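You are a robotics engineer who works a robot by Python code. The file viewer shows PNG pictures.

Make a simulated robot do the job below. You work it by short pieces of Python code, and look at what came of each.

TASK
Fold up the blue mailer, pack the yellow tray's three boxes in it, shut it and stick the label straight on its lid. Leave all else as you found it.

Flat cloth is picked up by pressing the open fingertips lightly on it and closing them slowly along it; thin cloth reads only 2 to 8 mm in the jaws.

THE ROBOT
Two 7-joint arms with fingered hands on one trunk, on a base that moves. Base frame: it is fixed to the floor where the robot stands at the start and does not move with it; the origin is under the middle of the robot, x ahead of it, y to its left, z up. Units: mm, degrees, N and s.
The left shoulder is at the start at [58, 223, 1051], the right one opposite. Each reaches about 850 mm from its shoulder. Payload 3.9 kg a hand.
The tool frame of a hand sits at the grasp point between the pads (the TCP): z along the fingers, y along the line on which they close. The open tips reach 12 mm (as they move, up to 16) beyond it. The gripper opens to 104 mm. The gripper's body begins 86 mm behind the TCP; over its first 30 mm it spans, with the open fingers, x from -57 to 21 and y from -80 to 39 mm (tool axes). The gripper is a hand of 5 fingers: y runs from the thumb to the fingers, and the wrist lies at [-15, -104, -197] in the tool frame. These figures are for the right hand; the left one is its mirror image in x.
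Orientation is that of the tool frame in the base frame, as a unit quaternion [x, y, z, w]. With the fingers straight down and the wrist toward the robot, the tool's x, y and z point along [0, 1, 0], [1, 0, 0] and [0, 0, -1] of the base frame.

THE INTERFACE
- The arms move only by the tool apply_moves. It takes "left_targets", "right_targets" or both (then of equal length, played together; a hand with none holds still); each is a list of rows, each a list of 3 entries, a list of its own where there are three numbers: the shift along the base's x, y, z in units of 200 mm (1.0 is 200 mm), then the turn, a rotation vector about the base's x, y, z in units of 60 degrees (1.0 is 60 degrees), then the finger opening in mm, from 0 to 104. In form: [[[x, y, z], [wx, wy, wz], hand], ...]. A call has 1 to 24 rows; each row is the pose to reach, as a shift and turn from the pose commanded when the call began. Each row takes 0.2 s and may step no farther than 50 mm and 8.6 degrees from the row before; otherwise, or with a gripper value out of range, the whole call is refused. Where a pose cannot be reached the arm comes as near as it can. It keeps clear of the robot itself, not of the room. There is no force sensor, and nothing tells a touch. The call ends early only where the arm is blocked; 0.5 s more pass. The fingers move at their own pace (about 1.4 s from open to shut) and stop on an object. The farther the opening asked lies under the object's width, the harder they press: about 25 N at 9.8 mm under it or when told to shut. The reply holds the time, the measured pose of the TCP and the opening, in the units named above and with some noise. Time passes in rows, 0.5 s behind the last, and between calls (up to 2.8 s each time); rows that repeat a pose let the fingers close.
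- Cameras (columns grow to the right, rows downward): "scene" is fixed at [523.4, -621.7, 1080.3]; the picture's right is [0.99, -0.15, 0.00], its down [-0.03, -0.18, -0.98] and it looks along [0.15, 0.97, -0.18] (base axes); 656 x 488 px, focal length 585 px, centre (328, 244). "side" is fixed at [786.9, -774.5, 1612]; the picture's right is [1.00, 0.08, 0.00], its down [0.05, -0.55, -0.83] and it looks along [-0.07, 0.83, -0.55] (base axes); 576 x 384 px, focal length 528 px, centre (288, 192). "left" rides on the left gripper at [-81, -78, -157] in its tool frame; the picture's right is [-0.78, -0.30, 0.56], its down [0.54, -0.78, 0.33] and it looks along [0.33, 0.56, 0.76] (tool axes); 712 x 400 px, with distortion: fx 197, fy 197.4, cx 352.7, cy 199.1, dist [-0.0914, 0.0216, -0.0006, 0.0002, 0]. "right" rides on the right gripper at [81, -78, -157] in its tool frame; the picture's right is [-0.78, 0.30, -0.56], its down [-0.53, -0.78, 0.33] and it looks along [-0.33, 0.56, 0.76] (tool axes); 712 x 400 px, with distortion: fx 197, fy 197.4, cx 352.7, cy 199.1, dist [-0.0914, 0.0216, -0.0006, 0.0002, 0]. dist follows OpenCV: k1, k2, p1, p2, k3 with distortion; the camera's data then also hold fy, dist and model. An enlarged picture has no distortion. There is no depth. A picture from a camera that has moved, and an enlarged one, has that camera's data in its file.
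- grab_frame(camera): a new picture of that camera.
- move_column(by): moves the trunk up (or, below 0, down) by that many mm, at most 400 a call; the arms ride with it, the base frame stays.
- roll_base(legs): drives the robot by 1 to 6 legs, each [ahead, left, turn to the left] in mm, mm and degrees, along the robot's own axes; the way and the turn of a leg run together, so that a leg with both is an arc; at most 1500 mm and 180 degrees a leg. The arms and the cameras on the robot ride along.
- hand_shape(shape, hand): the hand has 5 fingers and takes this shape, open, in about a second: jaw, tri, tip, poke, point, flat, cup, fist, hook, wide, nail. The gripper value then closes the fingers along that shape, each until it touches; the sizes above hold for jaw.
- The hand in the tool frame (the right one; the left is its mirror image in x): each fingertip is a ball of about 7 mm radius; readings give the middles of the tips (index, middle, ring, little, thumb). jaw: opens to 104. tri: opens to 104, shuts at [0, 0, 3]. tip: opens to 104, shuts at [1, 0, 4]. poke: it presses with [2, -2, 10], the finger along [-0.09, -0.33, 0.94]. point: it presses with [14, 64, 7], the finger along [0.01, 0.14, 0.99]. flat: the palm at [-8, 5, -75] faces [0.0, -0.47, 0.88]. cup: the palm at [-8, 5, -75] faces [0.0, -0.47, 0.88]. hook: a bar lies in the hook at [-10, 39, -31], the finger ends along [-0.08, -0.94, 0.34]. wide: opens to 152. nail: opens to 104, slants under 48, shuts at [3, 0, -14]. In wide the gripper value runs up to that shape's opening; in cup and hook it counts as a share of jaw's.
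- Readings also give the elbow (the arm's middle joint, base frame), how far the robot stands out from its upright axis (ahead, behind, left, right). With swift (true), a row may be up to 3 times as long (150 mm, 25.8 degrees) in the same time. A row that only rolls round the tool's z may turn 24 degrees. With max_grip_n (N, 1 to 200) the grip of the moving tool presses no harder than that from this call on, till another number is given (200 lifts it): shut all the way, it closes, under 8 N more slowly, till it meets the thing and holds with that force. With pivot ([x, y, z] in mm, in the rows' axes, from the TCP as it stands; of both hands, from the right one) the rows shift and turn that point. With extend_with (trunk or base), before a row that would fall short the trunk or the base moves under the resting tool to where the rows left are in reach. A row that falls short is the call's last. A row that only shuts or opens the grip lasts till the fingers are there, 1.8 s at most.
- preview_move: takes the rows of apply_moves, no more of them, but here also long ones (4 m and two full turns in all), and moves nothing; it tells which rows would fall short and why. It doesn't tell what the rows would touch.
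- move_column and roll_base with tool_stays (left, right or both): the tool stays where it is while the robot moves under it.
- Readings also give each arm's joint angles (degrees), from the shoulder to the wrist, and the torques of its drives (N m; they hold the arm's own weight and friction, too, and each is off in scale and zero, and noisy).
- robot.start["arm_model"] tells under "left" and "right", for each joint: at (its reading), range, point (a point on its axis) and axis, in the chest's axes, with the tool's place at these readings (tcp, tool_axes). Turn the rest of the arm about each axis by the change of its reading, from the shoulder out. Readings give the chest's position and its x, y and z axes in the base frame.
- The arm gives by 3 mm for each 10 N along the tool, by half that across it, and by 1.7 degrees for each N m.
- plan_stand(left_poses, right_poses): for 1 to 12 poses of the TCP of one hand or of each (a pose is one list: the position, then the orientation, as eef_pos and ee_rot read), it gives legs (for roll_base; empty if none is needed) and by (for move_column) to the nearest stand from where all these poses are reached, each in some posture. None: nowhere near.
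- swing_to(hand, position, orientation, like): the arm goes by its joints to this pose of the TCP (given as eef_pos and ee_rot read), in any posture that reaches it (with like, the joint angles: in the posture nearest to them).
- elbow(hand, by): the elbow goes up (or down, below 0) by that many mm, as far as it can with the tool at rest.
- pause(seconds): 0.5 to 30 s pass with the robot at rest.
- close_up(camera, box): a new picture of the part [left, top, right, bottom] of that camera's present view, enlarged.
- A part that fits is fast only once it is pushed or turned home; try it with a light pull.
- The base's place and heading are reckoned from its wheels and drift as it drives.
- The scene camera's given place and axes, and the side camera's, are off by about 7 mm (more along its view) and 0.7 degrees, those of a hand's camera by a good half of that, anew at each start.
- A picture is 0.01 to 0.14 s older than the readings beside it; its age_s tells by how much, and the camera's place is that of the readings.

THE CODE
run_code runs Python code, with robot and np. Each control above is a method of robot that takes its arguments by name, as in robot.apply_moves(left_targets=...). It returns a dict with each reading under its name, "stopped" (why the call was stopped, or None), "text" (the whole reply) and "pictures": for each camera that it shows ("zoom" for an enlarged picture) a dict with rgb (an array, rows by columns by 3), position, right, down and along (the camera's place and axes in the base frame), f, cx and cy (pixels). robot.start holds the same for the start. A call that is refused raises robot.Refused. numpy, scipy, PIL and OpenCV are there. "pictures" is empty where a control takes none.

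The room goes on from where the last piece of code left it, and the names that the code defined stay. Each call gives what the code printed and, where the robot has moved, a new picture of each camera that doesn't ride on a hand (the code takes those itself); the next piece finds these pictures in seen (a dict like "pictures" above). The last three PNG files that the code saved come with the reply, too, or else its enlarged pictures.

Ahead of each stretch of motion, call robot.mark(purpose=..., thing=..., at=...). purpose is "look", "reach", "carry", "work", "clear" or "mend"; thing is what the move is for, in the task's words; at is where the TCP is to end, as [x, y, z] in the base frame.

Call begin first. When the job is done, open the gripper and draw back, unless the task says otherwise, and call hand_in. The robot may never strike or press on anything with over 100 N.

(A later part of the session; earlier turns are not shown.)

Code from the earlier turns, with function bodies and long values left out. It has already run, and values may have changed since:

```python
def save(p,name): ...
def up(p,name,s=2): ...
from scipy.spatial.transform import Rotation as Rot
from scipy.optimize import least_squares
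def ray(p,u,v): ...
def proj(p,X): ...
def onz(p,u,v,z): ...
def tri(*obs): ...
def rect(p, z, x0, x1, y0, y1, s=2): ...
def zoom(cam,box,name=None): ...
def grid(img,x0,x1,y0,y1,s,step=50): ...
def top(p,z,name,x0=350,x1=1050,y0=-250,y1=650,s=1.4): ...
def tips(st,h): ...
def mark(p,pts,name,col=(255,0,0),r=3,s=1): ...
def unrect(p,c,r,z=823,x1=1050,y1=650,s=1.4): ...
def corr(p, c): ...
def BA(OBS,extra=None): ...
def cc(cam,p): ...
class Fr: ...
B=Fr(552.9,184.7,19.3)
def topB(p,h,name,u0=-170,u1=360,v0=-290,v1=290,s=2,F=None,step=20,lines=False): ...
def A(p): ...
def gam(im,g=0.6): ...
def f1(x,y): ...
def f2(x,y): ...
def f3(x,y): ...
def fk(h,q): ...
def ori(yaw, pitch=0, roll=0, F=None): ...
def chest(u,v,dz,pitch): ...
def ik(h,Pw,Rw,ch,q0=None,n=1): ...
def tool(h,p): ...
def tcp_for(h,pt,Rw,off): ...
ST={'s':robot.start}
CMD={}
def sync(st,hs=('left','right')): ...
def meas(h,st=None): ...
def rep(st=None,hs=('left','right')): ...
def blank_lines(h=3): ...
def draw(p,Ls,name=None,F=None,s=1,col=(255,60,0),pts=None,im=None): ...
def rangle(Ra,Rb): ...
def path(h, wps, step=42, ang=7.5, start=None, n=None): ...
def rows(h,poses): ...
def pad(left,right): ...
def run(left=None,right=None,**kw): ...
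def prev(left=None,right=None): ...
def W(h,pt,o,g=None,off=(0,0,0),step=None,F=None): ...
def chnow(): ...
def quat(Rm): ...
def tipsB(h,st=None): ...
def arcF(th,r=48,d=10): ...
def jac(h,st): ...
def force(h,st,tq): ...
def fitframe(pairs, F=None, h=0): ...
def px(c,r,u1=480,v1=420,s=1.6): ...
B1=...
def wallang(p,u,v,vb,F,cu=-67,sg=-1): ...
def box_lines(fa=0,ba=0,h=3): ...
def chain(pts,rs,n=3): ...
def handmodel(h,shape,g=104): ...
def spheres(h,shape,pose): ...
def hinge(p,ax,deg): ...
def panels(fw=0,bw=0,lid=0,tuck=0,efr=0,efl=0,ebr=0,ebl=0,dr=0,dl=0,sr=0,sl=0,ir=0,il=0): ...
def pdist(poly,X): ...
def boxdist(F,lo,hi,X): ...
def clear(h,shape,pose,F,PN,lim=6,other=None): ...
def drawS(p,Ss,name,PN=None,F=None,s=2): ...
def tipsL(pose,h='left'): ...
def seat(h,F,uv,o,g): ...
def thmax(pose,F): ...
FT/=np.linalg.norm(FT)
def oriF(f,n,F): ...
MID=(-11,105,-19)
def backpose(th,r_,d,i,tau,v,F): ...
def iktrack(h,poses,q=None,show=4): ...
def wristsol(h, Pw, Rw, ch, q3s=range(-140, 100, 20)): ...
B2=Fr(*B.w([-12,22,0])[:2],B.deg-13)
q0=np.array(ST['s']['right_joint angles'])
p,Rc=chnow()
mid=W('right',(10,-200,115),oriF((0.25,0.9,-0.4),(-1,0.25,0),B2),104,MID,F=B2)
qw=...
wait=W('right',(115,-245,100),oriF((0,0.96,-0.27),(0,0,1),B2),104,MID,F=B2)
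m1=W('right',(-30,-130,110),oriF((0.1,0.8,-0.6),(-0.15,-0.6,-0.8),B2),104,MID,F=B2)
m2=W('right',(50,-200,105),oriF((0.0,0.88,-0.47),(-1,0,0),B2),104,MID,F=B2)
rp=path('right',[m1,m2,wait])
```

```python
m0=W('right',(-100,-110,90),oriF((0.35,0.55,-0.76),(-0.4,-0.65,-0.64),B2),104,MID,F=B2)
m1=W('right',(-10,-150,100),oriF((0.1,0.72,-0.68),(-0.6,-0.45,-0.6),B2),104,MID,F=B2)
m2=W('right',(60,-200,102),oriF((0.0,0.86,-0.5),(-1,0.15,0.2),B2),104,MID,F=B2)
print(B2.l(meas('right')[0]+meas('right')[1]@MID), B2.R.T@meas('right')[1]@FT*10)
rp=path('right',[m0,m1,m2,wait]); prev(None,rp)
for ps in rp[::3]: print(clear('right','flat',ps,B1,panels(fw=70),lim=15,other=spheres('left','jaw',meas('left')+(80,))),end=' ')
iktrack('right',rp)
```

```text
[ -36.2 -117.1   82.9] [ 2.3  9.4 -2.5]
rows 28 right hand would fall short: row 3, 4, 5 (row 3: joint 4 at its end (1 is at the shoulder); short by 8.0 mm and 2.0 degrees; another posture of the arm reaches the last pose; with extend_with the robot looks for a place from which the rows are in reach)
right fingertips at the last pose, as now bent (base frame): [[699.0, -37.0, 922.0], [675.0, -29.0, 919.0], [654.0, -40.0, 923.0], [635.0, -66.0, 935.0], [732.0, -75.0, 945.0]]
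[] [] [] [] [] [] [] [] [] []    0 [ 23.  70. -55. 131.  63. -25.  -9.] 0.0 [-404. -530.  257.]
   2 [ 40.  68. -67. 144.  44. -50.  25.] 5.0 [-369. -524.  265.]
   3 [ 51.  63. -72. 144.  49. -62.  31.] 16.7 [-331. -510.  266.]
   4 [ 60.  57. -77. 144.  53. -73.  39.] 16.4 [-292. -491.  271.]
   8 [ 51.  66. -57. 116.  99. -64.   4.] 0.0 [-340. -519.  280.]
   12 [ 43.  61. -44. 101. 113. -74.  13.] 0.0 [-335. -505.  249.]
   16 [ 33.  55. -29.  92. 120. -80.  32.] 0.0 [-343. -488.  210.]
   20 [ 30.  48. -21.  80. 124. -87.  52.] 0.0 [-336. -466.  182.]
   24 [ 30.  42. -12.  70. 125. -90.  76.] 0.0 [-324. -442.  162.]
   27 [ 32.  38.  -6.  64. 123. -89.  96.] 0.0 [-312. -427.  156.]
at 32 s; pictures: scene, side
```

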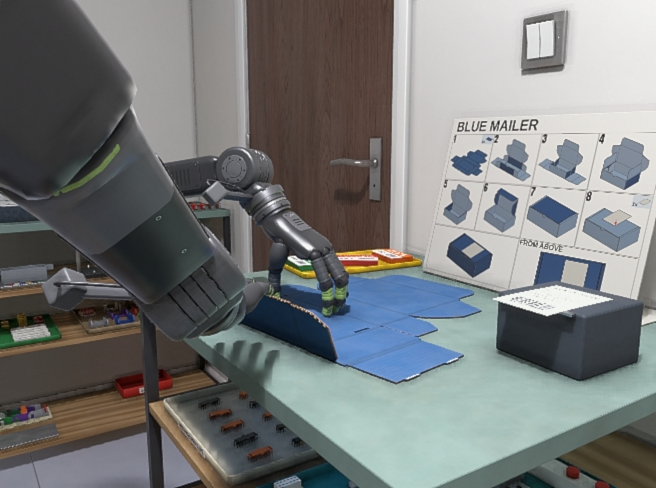

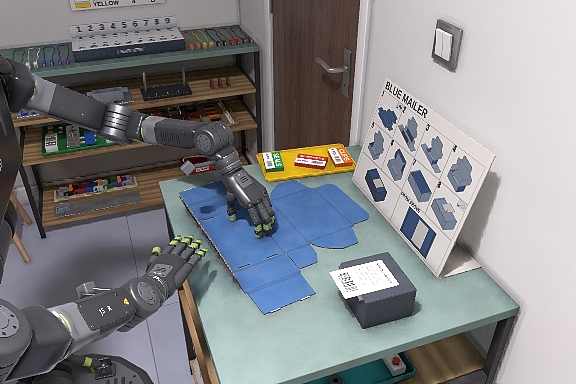

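```python
m0=W('right',(-15,-150,98),oriF((0.22,0.76,-0.61),(-0.3,-0.55,-0.78),B2),104,MID,F=B2)
m2=W('right',(65,-215,102),oriF((0.0,0.88,-0.46),(-1,0.1,0.15),B2),104,MID,F=B2)
rp=path('right',[m0,m2,wait],ang=8.2); print(len(rp))
B1=Fr(*B1.w([1,0,0])[:2],B1.deg-0.4)
CMD['left']=(CMD['left'][0]+B.R@[1.6,3.5,0],CMD['left'][1])
lw=[W('left',(25,16,45),(-68,0),80,F=B1,step=22),W('left',(-20,-10,105),(-35,8),60,F=B1),W('left',(-97,-50,88),(0,19),45,F=B1),W('left',(-80,-55,40),(0,19),40,F=B1,step=16)]
lp=path('left',lw,n=len(rp))
prev(lp,rp)
for a,b in list(zip(lp,rp))[::2]: print(clear('right','flat',b,B1,panels(fw=70),lim=15,other=spheres('left','jaw',a)),clear('left','jaw',a,B1,panels(fw=70),lim=8))
iktrack('left',lp,show=6)
```

```text
24
rows 24 right hand would fall short: row 16, 17, 18, 19, 20, 21, 22, 23, 24 (row 16: joint 3, 7 at its end (1 is at the shoulder); short by 3.0 mm and 2.0 degrees; another posture of the arm reaches the last pose; with extend_with the robot looks for a place from which the rows are in reach)
left fingertips at the last pose, as now bent (base frame): [[596.0, 125.0, 872.0], [587.0, 139.0, 873.0], [578.0, 153.0, 876.0], [565.0, 163.0, 890.0], [517.0, 82.0, 843.0]]
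right fingertips at the last pose, as now bent (base frame): [[699.0, -37.0, 922.0], [675.0, -29.0, 919.0], [654.0, -40.0, 923.0], [635.0, -66.0, 935.0], [732.0, -75.0, 945.0]]
[] ['index-floor:-1', 'index-table:2', 'middle-floor:-1', 'middle-back:7', 'middle-table:2', 'ring-floor:2', 'ring-back:2', 'ring-table:5', 'thumb-floor:-0', 'thumb-table:3']
[] []
[] []
[] []
[] []
[] []
[] []
[] []
[] []
[] []
[] []
[] []
   0 [ 59.  24. -68.  80.  63. -55.  -5.] 0.0 [-194.  336.  212.]
   6 [ 66.  27. -73.  96.  48. -60.  31.] 0.0 [-183.  353.  248.]
   12 [ 75.  19. -89. 108.  26. -82.  81.] 0.0 [-153.  307.  281.]
   18 [  85.   -3. -109.  101.   33. -105.  123.] 0.0 [-133.  179.  330.]
   23 [ 32.  -6. -63.  94. -31. -99.  69.] 0.0 [-285.  166.   96.]
at 32 s; pictures: scene, side
```

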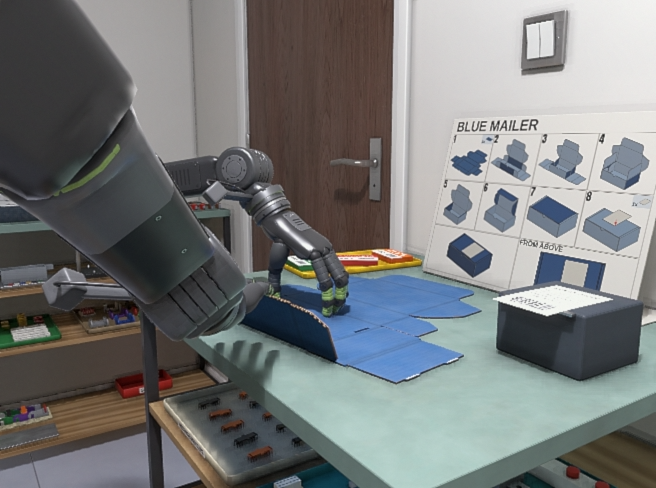

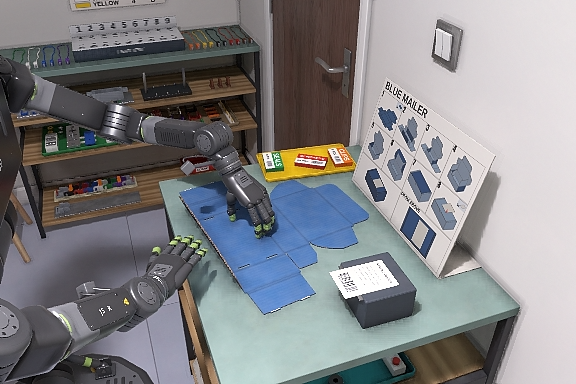

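```python
for f_,pt in[((0.42,0.66,-0.62),(-20,-150,95)),((0.35,0.62,-0.7),(-25,-150,92)),((0.5,0.6,-0.62),(-15,-150,95))]:
    m0=W('right',pt,oriF(f_,(-0.5,-0.4,-0.75),B2),104,MID,F=B2)
    rp=path('right',[m0,m2,wait],ang=8.2); print(len(rp),end=' ')
    print(robot.preview_move(right_targets=rows('right',rp[:24]))['text'].split('\n')[0])
```

```text
24 every row is in reach
24 every row is in reach
24 every row is in reach
at 32 s; pictures: scene, side
```

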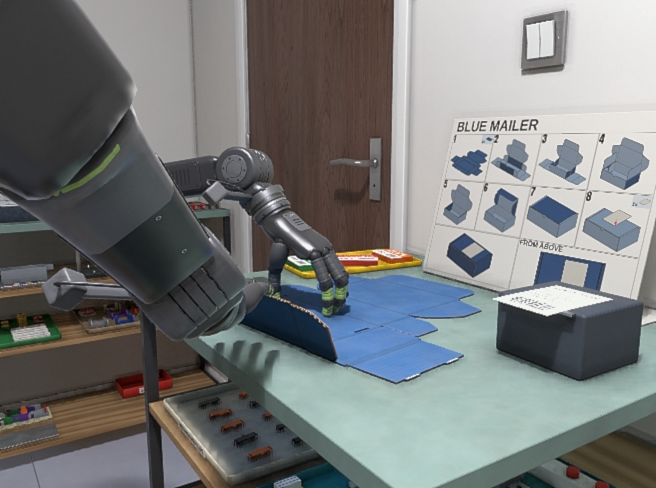

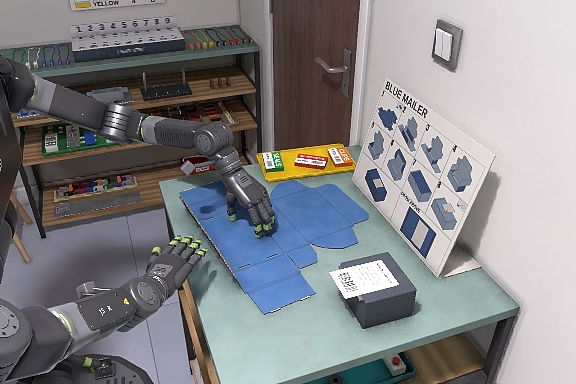

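```python
m0=W('right',(-18,-150,95),oriF((0.45,0.62,-0.64),(-0.5,-0.4,-0.75),B2),104,MID,F=B2)
rp=path('right',[m0,m2,wait],ang=8.2); lp=path('left',lw,n=len(rp))
print([clear('right','flat',b,B1,panels(fw=70),lim=15,other=spheres('left','jaw',a)) for a,b in list(zip(lp,rp))[::2]])
robot.mark(purpose='reach',thing="blue mailer's front wall",at=lp[-1][0].tolist())
r=run(lp,rp); print(B1.l(tips(r,'left')))
zz=cc('left',zoom('left',[280,120,520,330])); draw(zz,[np.vstack([v,v[:1]]) for v in panels(fw=70).values()],'a.png',s=2,F=B1)
```

```text
[[], [], [], [], [], [], [], [], [], [], [], []]
rows 24
left tcp [-22.2 -76.5  41.6] err [-0.5 -1.   1.6] rot [-0.1  0.1  0.3] grip 41.2 q [46, -1, -78, 95, -13, -106, 85] elb [-222.  195.  141.]
right tcp [  47.2 -289.1  196.2] err [ 1.5 -1.1 -1. ] rot [ 0.  -0.2  0. ] grip 0.0 q [42, 54, -43, 64, 154, -76, 82] elb [-312. -483.  223.]
[[ -53.1  -61.6   47.5]
 [ -54.   -44.3   46.6]
 [ -54.3  -28.8   50. ]
 [ -56.6  -13.7   62.7]
 [-105.1  -56.1   29.5]]
at 38 s; pictures: scene, side, a.png
```

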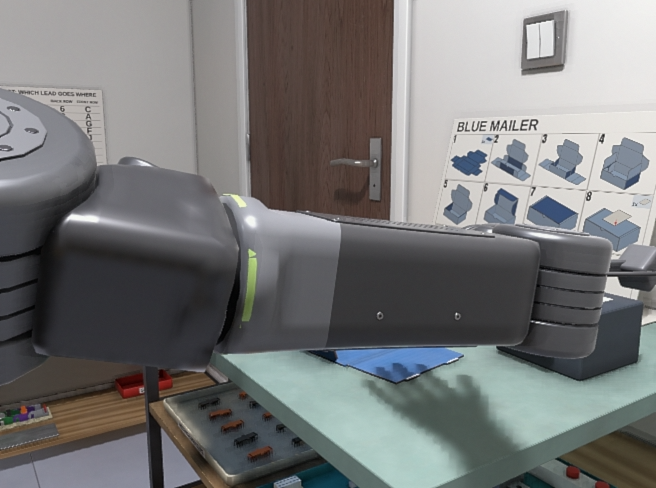

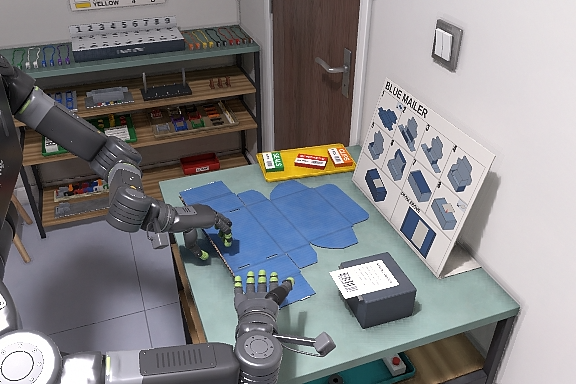

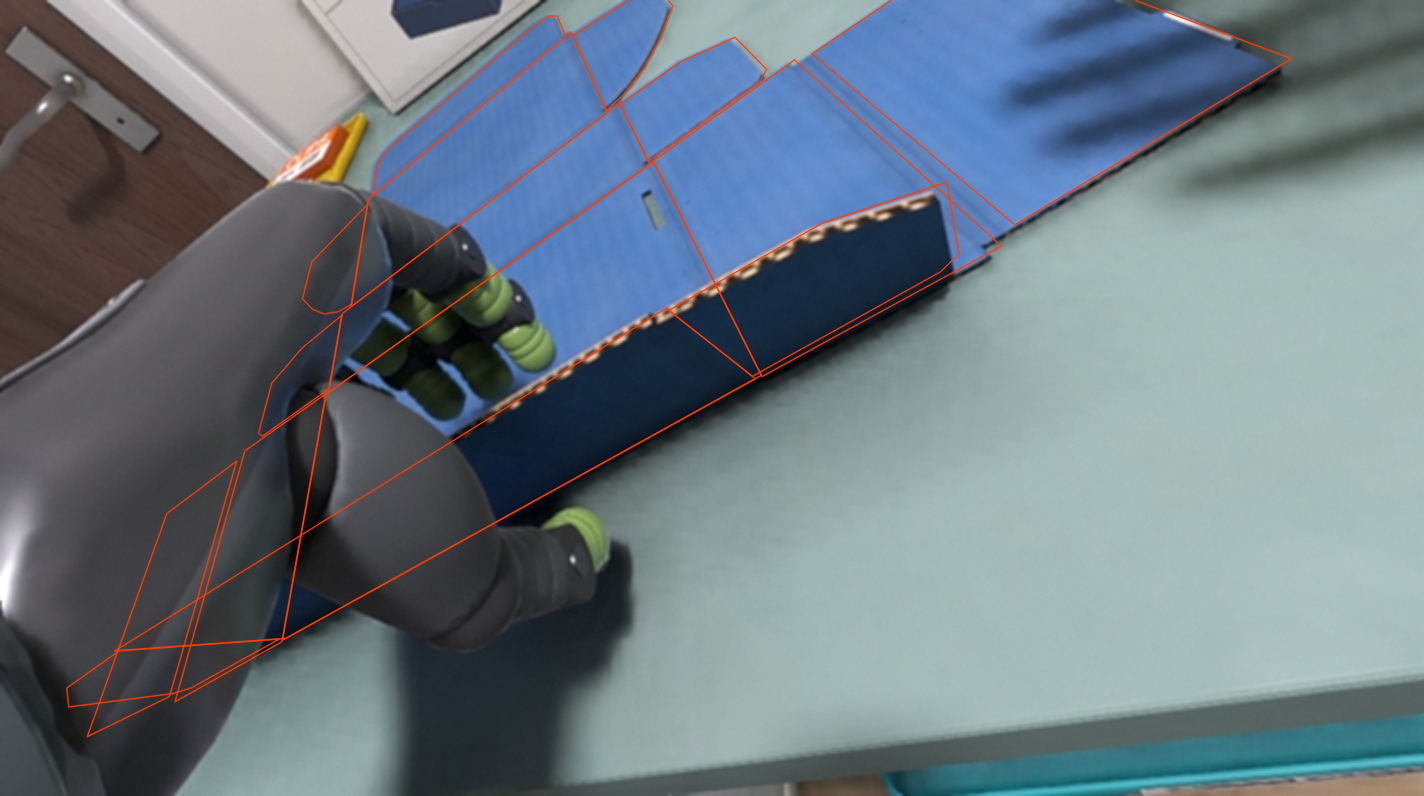

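```python
def hold(h,g,n=1): return [(CMD[h][0],CMD[h][1],float(g))]*n
def carry(pose,Fa,Fb,roll=0,pv=0,dz=0,pitch=0,pu=0,g=None):
    p=Fa.l(pose[0]); Rl=Fa.R.T@pose[1]
    T_=hinge((0,pv,0),(1,0,0),roll)@hinge((pu,0,0),(0,1,0),pitch)
    return (Fb.w(T_[:3,:3]@p+T_[:3,3]+[0,0,dz]),Fb.R@T_[:3,:3]@Rl,g)
robot.mark(purpose='carry',thing='blue mailer',at=carry(CMD['left'],B1,B2,-8,200)[0].tolist())
r=run(hold('left',0),max_grip_n=25); print(r['left_fingertips'])
Lg=CMD['left']
Bm=Fr(*((B1.o+B2.o)/2)[:2],(B1.deg+B2.deg)/2)
lp=path('left',[carry(Lg,B1,B1,-3,200,g=0)+(8,),carry(Lg,B1,Bm,-7,200)+(14,),carry(Lg,B1,B2,-8,200)+(14,)],ang=3.5)
r=run(lp); print(r['left_fingertips'])
def tpan(PN,T_): return {k:v@T_[:3,:3].T+T_[:3,3] for k,v in PN.items()}
def PL(PN): return [np.vstack([v,v[:1]]) for v in PN.values()]
PNr=tpan(panels(fw=70),hinge((0,200,0),(1,0,0),-8))
zd4=cc('side',zoom('side',[130,160,380,345])); draw(zd4,PL(PNr),'a.png',s=2,F=B2)
zr4=cc('right',zoom('right',[200,60,500,300])); draw(zr4,PL(PNr),'b.png',s=2,F=B2)
```

```text
rows 1
left tcp [-22.9 -77.3  42. ] err [-1.2 -1.8  2. ] rot [-0.2  0.1  0.1] grip 0.0 q [46, -1, -78, 95, -13, -106, 85] elb [-222.  195.  141.]
[[-5.3, 2.7, 3.7], [9.3, 3.1, 3.2], [27.0, 2.7, 0.3], [43.5, 2.8, -12.4], [0.1, -9.1, 2.3]]
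rows 10
left tcp [-103.8   -6.5   78. ] err [-3.3 -0.7  2.9] rot [-0.2  0.2  0.4] grip 0.0 q [43, 28, -77, 133, -4, -88, 77] elb [-253.  361.  149.]
[[-6.8, 5.2, 3.6], [10.9, 2.4, 2.1], [26.8, 0.3, -1.3], [41.8, -0.8, -12.5], [-0.9, -7.4, 2.3]]
at 44 s; pictures: scene, side, a.png, b.png
```

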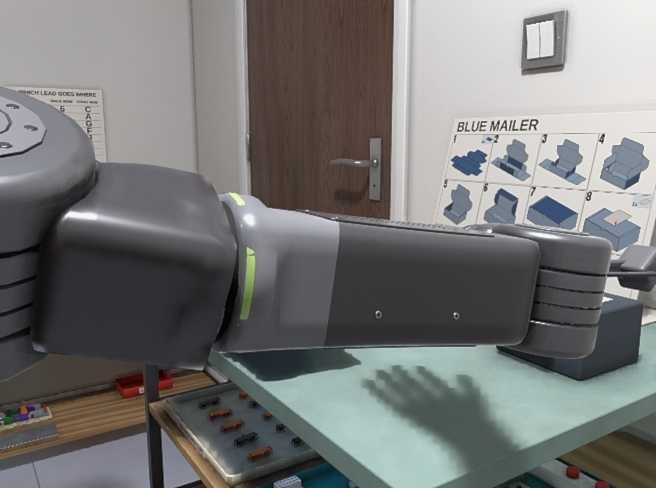

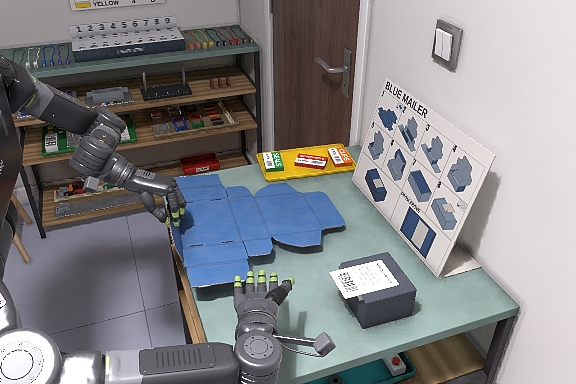

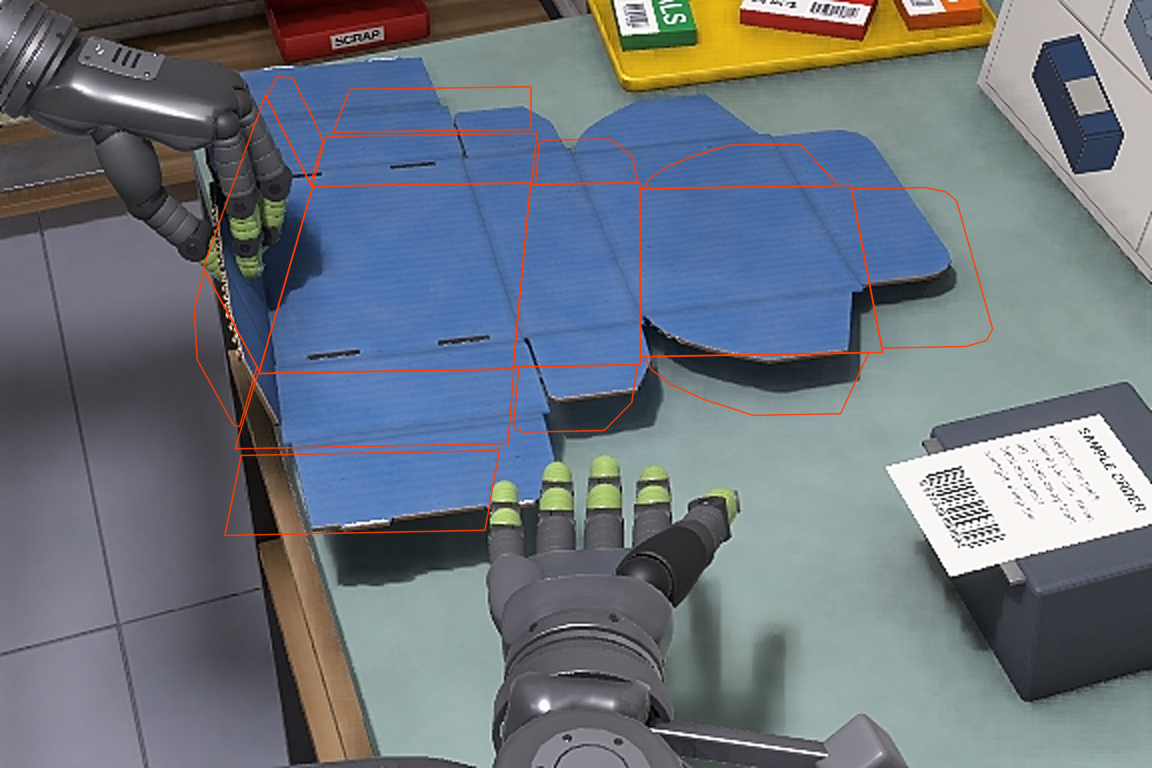

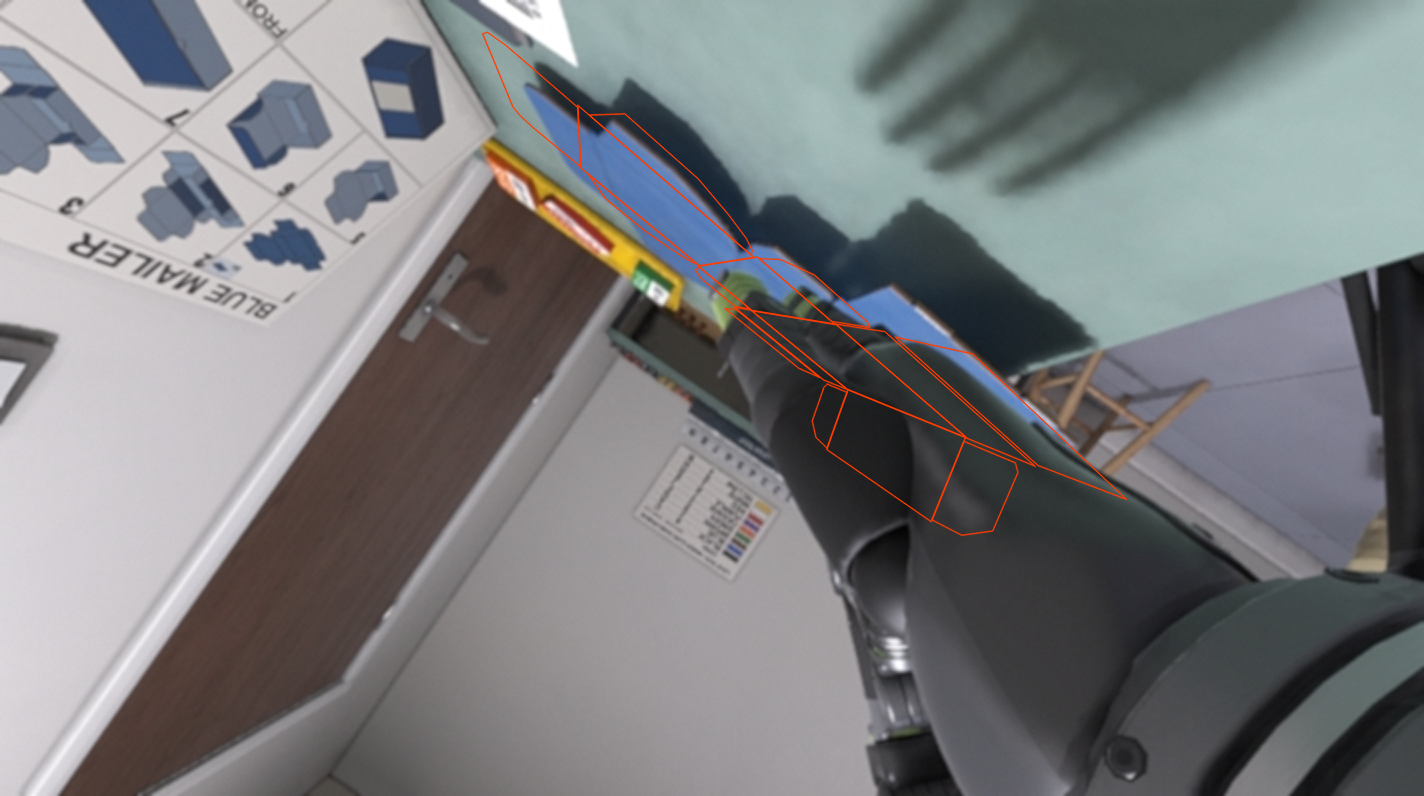

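```python
def PT(fw=0,bw=0,lid=0,tuck=0,efr=0,efl=0,ebr=0,ebl=0,dr=0,dl=0,sr=0,sl=0,ir=0,il=0):
    H=1.5; o={'floor':np.eye(4)}
    o['front']=hinge((-67,0,H),(0,1,0),fw); o['back']=hinge((67,0,H),(0,-1,0),bw); o['lid']=o['back']@hinge((134.5,0,H),(0,-1,0),lid); o['tuck']=o['lid']@hinge((264.5,0,H),(0,-1,0),tuck)
    for s,n,ef,eb,d,so,si in((-1,'r',efr,ebr,dr,sr,ir),(1,'l',efl,ebl,dl,sl,il)):
        o['ef'+n]=o['front']@hinge((0,105.5*s,H),(s,0,0),ef); o['eb'+n]=o['back']@hinge((0,105.5*s,H),(s,0,0),eb); o['dust'+n]=o['lid']@hinge((0,97.5*s,H),(s,0,0),d)
        o['out'+n]=hinge((0,107.5*s,H),(s,0,0),so); o['in'+n]=o['out'+n]@hinge((0,177.5*s,H),(s,0,0),si/2)@hinge((0,183.5*s,H),(s,0,0),si/2)
    return o
def basepose(d):
    T_=np.eye(4); T_[:3,:3]=Rot.from_euler('ZYX',[d.get('yaw',0),d.get('pitch',0),d.get('roll',0)],degrees=True).as_matrix(); T_[:3,3]=[d.get('u',0),d.get('v',0),d.get('h',0)]; return T_
def angs(d): return {k:v for k,v in d.items() if k not in('u','v','h','yaw','pitch','roll')}
def fitbox(obs,init,free,prior=None):
    def res(x):
        d=dict(init); d.update(zip(free,x)); Tb=basepose(d); Tp=PT(**angs(d)); r=[]
        for p,u,v,n,pt in obs:
            X=B.w((Tb@Tp[n]@[pt[0],pt[1],pt[2] if len(pt)>2 else 3,1])[:3]); dist=(X-p['position'])@p['along']
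            r+=list((proj(p,X)-[u,v])*dist/p['f'])
        r+=[(d[k]-init[k])*(prior or {}).get(k,0.01) for k in free]
        return np.array(r)
    s=least_squares(res,[init[k] for k in free],loss='soft_l1',f_scale=2); d=dict(init); d.update(zip(free,s.x))
    print({k:round(float(d[k]),1) for k in free},'res',np.hypot(s.fun[:2*len(obs):2],s.fun[1:2*len(obs):2]))
    return d
def PNof(d): return tpan(panels(**angs(d)),basepose(d))
def Fof(d): return Fr(*B.w([d['u'],d['v'],0])[:2],B.deg+d['yaw'])
def O(p,s,*L): return [(p,u/s,v/s,n,pt) for u,v,n,pt in L]
zl4=cc('left',robot.grab_frame(camera='left')['pictures']['left']); up(zl4,'b.png')
obs=O(zd4,2,(334,353,'floor',(-35,-102)),(464,339,'floor',(35,-102)),(413,164,'floor',(35,102)),(864,288,'lid',(264.4,-97.5)),(851,349,'dustr',(237,-156)),(314,526,'inr',(-60.7,-249.3)),(422,58,'inl',(60.7,249.3)),(707,96,'dustl',(237,156)),(526,108,'ebl',(116,167.4)),(640,390,'ebr',(116,-167.4)))
obs+=O(zr4,2,(892,286,'inr',(60.7,-249.3)),(612,123,'dustr',(237,-156)))
d4=fitbox(obs,dict(u=-12,v=22,h=25,yaw=0,pitch=5,roll=-8,fw=70,bw=0,sl=0),['u','v','h','yaw','pitch','roll','bw','sl'])
draw(zd4,PL(PNof(d4)),'a.png',s=2,F=B); draw(zl4,PL(PNof(d4)),'b.png',s=2,F=B)
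print(PNof(d4)['ebr'],PNof(d4)['dustr'],PNof(d4)['inr'])
```

```text
{'u': -24.8, 'v': 42.7, 'h': 28.0, 'yaw': -0.7, 'pitch': 4.5, 'roll': -5.8, 'bw': 2.2, 'sl': 0.9} res [0.2 0.9 0.8 0.  0.9 1.2 0.5 0.2 1.6 1.8 1.6 3.2]
[[  44.7  -63.    34.8]
 [ 107.7  -63.5   32.3]
 [ 104.5  -99.8   36.1]
 [  90.4 -124.9   39.3]
 [  49.5 -124.6   40.9]
 [  44.5 -119.2   40.5]] [[ 111.7  -55.6   31.4]
 [ 231.6  -56.5   26.6]
 [ 211.4 -114.6   33.3]
 [ 166.4 -114.2   35.1]
 [ 141.5  -98.1   34.5]
 [ 124.6  -83.    33.6]
 [ 114.6  -68.    32.5]] [[ -89.2 -139.    53.1]
 [  38.4 -140.5   43.1]
 [  35.2 -206.1   50. ]
 [ -86.5 -204.7   59.6]]
at 44 s; pictures: a.png, b.png
```

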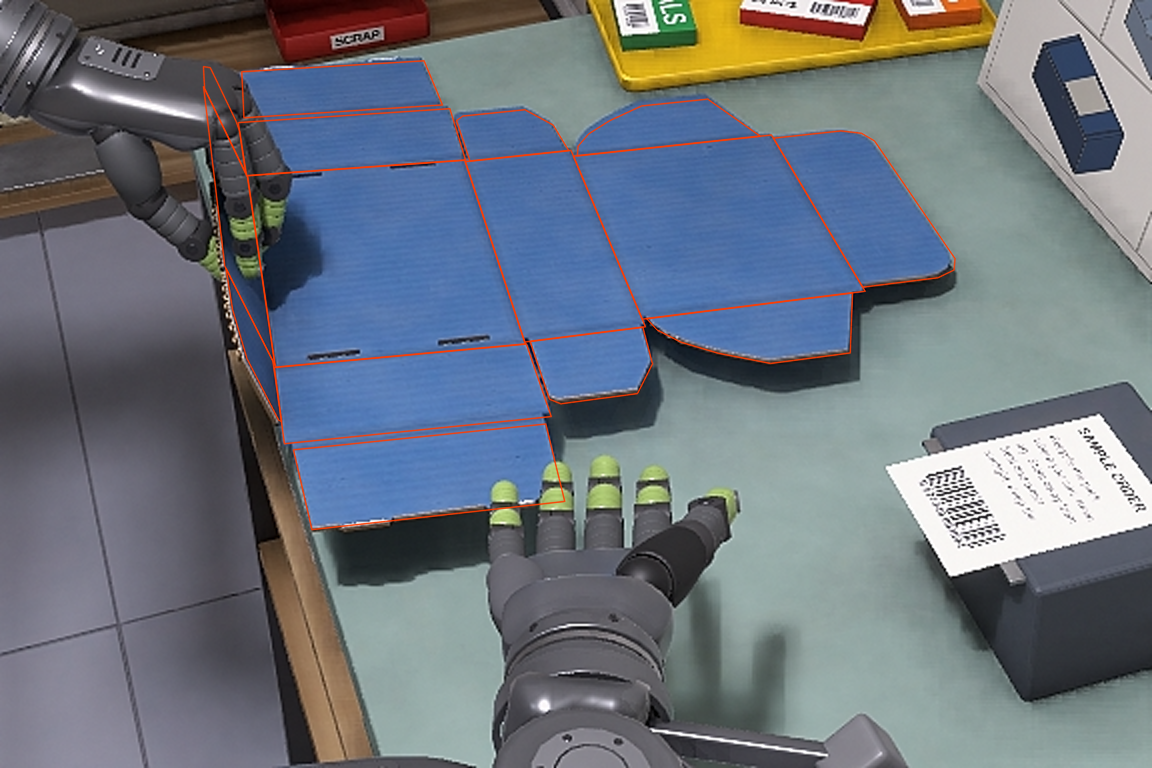

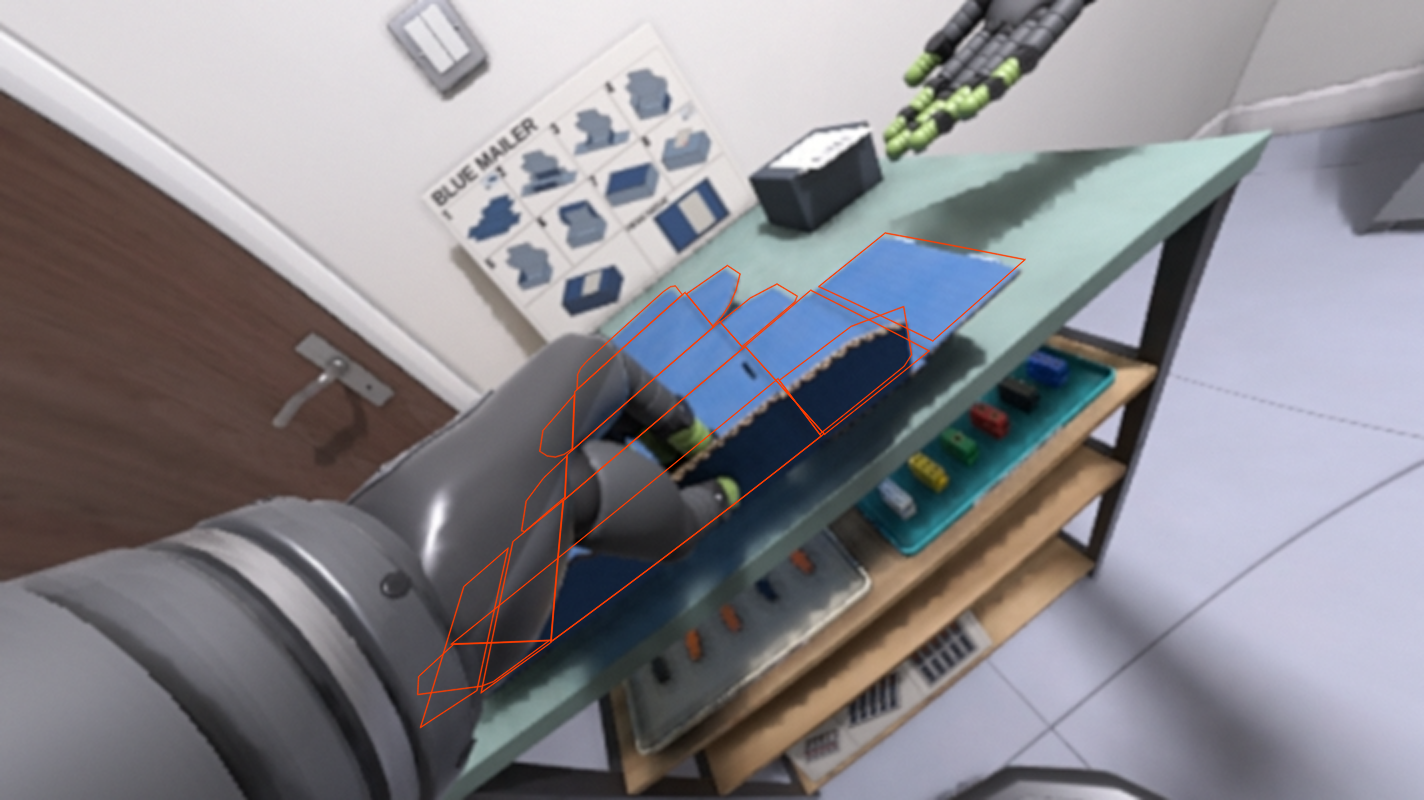

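```python
p_,R_=CMD['left']; F4=Fof(d4)
Rz=Rot.from_euler('z',-14,degrees=True).as_matrix(); ax=B2.R@[1,0,0]; Rr=Rot.from_rotvec(ax*np.radians(-4)).as_matrix()
tgt=(p_+B.R@[3,0,16],Rr@Rz@R_,0)
lp=path('left',[tgt],ang=2.5)
rp=path('right',[W('right',(128,-235,45),oriF((0,0.96,-0.27),(0,0,1),B2),104,MID,F=B2)],n=len(lp))
prev(lp,rp)
robot.mark(purpose='carry',thing='blue mailer',at=tgt[0].tolist())
r=run(lp,rp); print(r['left_fingertips'])
zd4=cc('side',zoom('side',[130,160,380,345])); up(zd4,'a.png')
zl4=cc('left',zoom('left',[280,80,560,300])); up(zl4,'b.png')
```

```text
rows 6 every row is in reach
left fingertips at the last pose, as now bent (base frame): [[467.0, 139.0, 912.0], [466.0, 156.0, 908.0], [465.0, 172.0, 908.0], [463.0, 190.0, 916.0], [455.0, 145.0, 908.0]]
right fingertips at the last pose, as now bent (base frame): [[711.0, -25.0, 867.0], [687.0, -18.0, 864.0], [667.0, -29.0, 868.0], [647.0, -54.0, 880.0], [744.0, -63.0, 890.0]]
rows 6
left tcp [-98.8  -5.2  92.8] err [-1.2  0.6  1.7] rot [-0.1  0.  -0. ] grip 0.0 q [47, 38, -75, 134, 8, -67, 72] elb [-256.  408.  187.]
right tcp [  59.4 -281.1  141.6] err [-1.2  0.  -0.6] rot [ 0.1 -0.1 -0. ] grip 0.0 q [39, 43, -33, 52, 142, -84, 79] elb [-297. -442.  185.]
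[[-6.8, 5.2, 3.6], [10.9, 2.4, 2.1], [26.8, 0.3, -1.3], [41.8, -0.8, -12.5], [-0.9, -7.4, 2.3]]
at 46 s; pictures: scene, side, a.png, b.png
```

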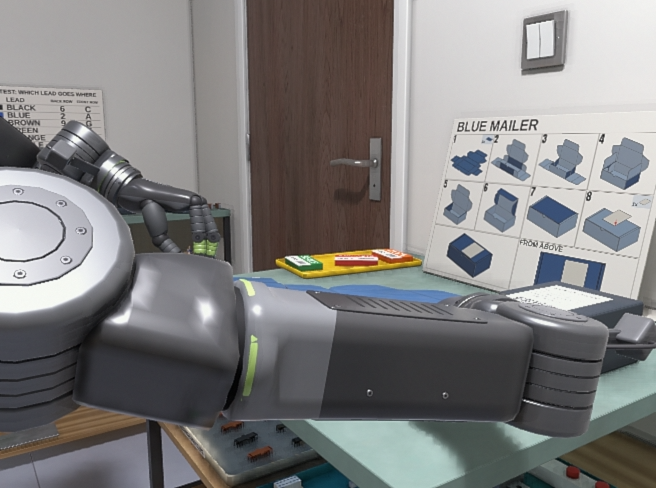

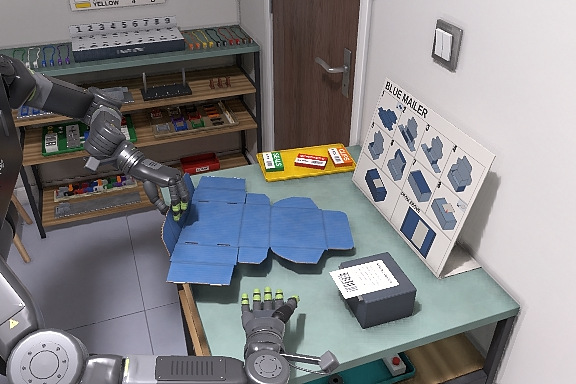

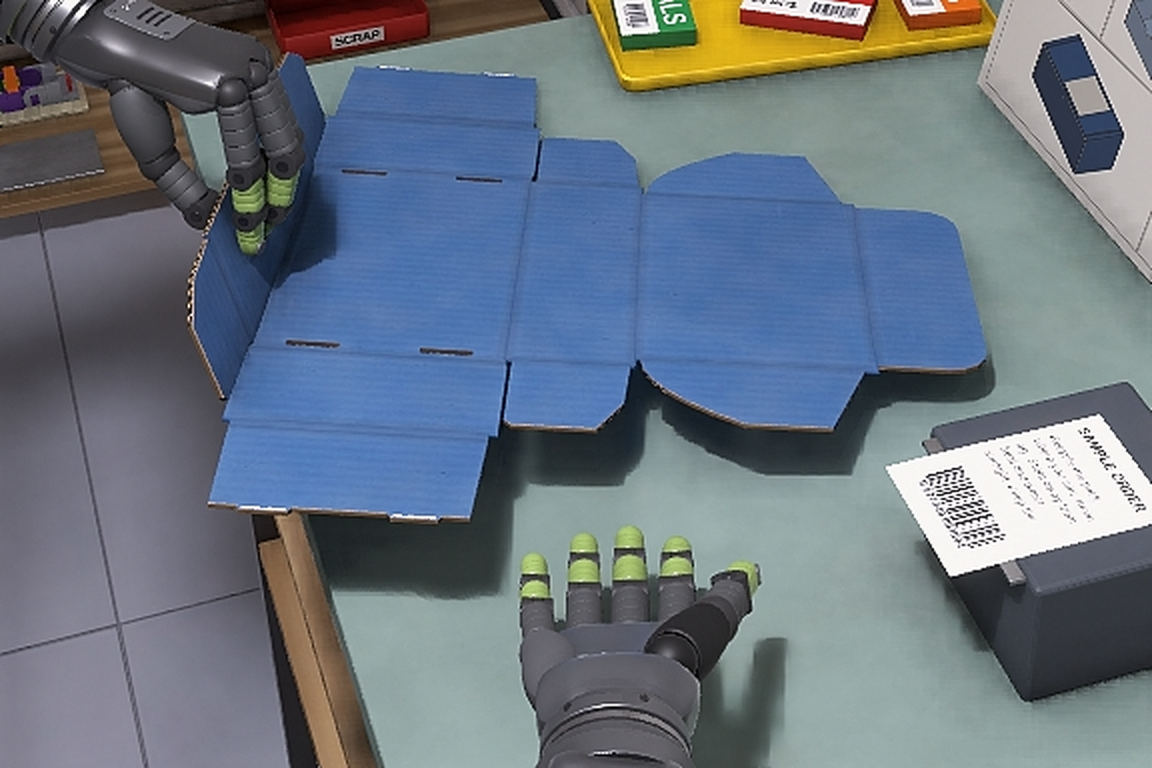

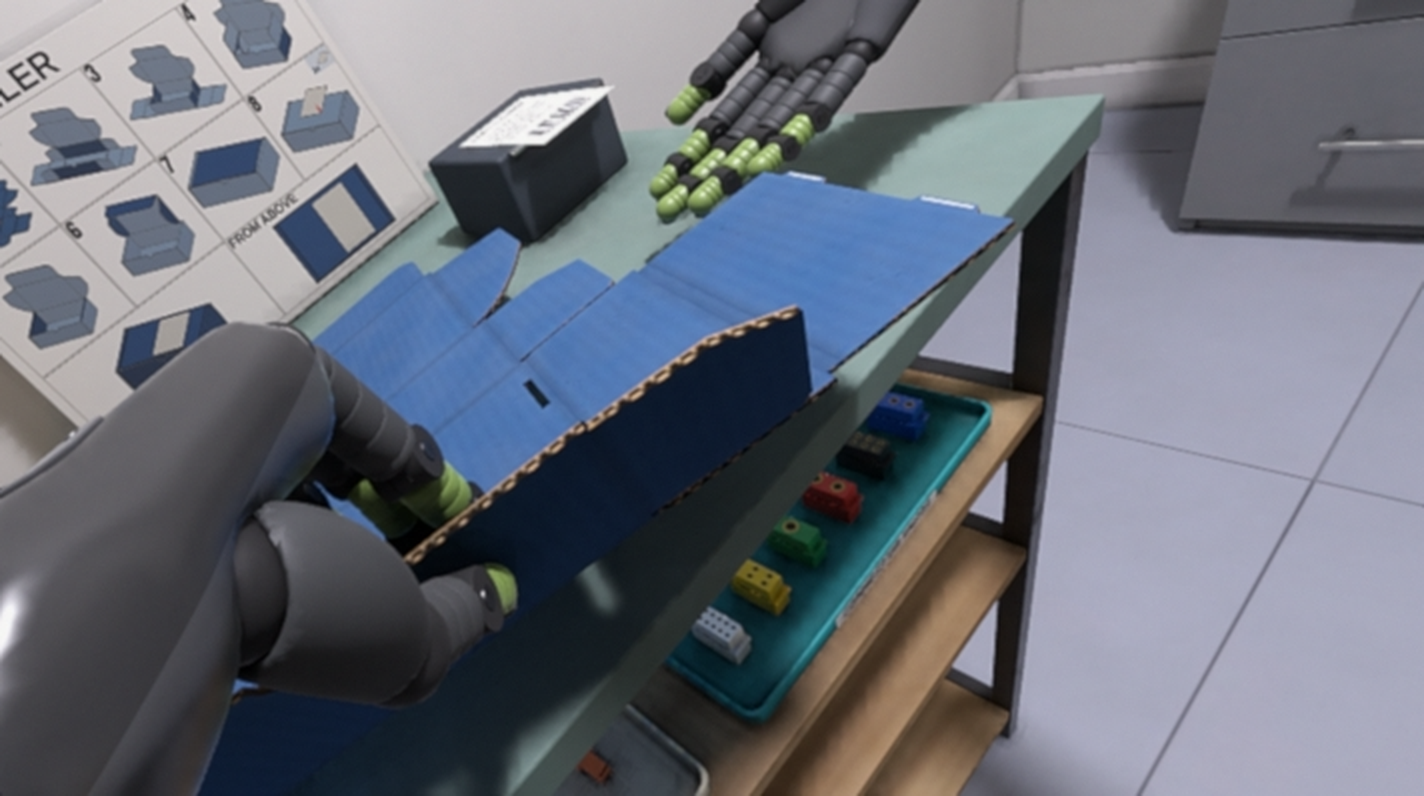

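```python
obs=O(zd4,2,(312,344,'floor',(-35,-102)),(446,351,'floor',(35,-102)),(364,172,'floor',(-35,102)),(479,179,'floor',(35,102)),(879,373,'lid',(264.4,-97.5)),(833,427,'dustr',(237,-156)),(209,503,'inr',(-60.7,-249.3)),(470,516,'inr',(60.7,-249.3)),(536,77,'inl',(60.7,249.3)),(355,67,'inl',(-60.7,249.3)),(805,157,'dustl',(237,156)),(615,141,'ebl',(116,167.4)),(598,428,'ebr',(116,-167.4)))
obs+=O(zl4,2,(1012,218,'inr',(-60.7,-249.3)),(766,172,'inr',(60.7,-249.3)),(500,229,'dustr',(237,-156)),(580,260,'ebr',(116,-167.4)),(538,393,'floor',(35,-102)),(800,307,'efr',(-116,-167.4,1.5)))
d4=fitbox(obs,dict(u=-12,v=22,h=35,yaw=-13,pitch=5,roll=-8,fw=70,bw=0,sl=0,sr=0),['u','v','h','yaw','pitch','roll','bw','sl','sr','fw'])
F4=Fof(d4); PN4=PNof(d4); print(F4.l(B.w(PN4['ebr'])),F4.l(B.w(PN4['dustr'])),F4.l(B.w(PN4['inr'])),F4.l(B.w(PN4['floor'])))
fo=oriF((0,np.cos(np.radians(16)),-np.sin(np.radians(16))),(0,0,1),F4)
for pt in[(128,-200,24),(128,-150,13),(128,-115,11),(128,-82,10)]:
    print(pt,clear('right','flat',W('right',pt,fo,104,MID,F=F4),B,PN4,lim=8))
```

```text
{'u': -12.2, 'v': 24.3, 'h': 36.0, 'yaw': -14.9, 'pitch': 4.2, 'roll': -8.3, 'bw': 0.5, 'sl': 1.3, 'sr': 0.6, 'fw': 69.4} res [0.9 1.2 0.5 0.2 1.7 1.6 0.4 1.2 0.7 0.7 1.6 0.8 2.4 0.7 2.1 1.2 1.3 1.2 0.7]
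[[  71.  -104.2   47.6]
 [ 133.9 -104.1   43.6]
 [ 131.3 -140.2   49. ]
 [ 117.6 -165.4   53.6]
 [  76.7 -165.4   56.2]
 [  71.6 -160.1   55.8]] [[ 137.8  -96.2   42.2]
 [ 257.6  -96.    34.5]
 [ 238.2 -153.9   44.2]
 [ 193.3 -154.    47.1]
 [ 168.2 -138.2   46.4]
 [ 151.1 -123.4   45.3]
 [ 140.9 -108.5   43.8]] [[ -61.7 -181.2   69.4]
 [  65.9 -181.2   60.1]
 [  63.7 -246.4   70.5]
 [ -58.  -246.4   79.4]] [[ -65.6 -106.2   57.9]
 [  68.1 -106.2   48.1]
 [  65.8  106.6   17.1]
 [ -67.8  106.6   26.9]]
(128, -200, 24) []
(128, -150, 13) ['middle-table:6', 'ring-table:8']
(128, -115, 11) ['middle-table:4', 'ring-table:6']
(128, -82, 10) ['index-table:7', 'middle-table:2', 'ring-ebr:6', 'ring-table:5', 'little-ebr:1', 'thumb-dustr:-7']
at 46 s; pictures: none, as the robot has not moved
```

```python
robot.mark(purpose='reach',thing="blue mailer's back wall",at=W('right',(128,-85,10.5),fo,104,MID,F=F4)[0].tolist())
rp=path('right',[W('right',(128,-170,16),fo,104,MID,F=F4,step=24),W('right',(128,-120,11),fo,104,MID,F=F4,step=20),W('right',(128,-85,10.5),fo,104,MID,F=F4,step=14)])
p_,R_=meas('left'); pc,Rc_=CMD['left']
Rr=Rot.from_rotvec(F4.R@[1,0,0]*np.radians(9.5)).as_matrix()
low=(pc+F4.R@[0,-5,-48],Rr@Rc_,0,10)
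lp=hold('left',0,len(rp))+path('left',[low],ang=2.5)
prev(lp,rp)
r=run(lp,rp); print(F4.l(tips(r,'right')),F4.l(tips(r,'left')))
zd5=cc('side',zoom('side',[130,160,380,345])); draw(zd5,PL(panels(fw=70)),'a.png',s=2,F=F4)
zl5=cc('left',zoom('left',[280,80,560,300])); draw(zl5,PL(panels(fw=70)),'b.png',s=2,F=F4)
```

```text
rows 13 every row is in reach
left fingertips at the last pose, as now bent (base frame): [[467.0, 134.0, 862.0], [466.0, 151.0, 862.0], [465.0, 168.0, 864.0], [464.0, 184.0, 875.0], [455.0, 141.0, 860.0]]
right fingertips at the last pose, as now bent (base frame): [[691.0, 120.0, 832.0], [667.0, 129.0, 830.0], [647.0, 119.0, 833.0], [626.0, 94.0, 846.0], [723.0, 82.0, 855.0]]
rows 13
left tcp [-100.2  -11.    45.1] err [-1.4 -0.4  2. ] rot [-0.   0.4  0.2] grip 0.0 q [46, 33, -81, 128, 1, -72, 68] elb [-250.  379.  165.]
right tcp [  89.2 -135.2  108.1] err [0.1 0.5 0.2] rot [-0.1  0.1  0.2] grip 0.0 q [37, 31, -36, 60, 134, -65, 82] elb [-278. -380.  144.]
[[ 151.   -94.8   12. ]
 [ 127.9  -84.     9.8]
 [ 106.2  -92.5   14. ]
 [  85.3 -115.9   25.2]
 [ 177.7 -134.7   34.8]] [[-72.  -65.   42. ]
 [-70.7 -47.1  42. ]
 [-71.9 -30.6  44.1]
 [-71.7 -14.4  54.7]
 [-84.4 -55.4  40.7]]
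at 50 s; pictures: scene, side, a.png, b.png
```

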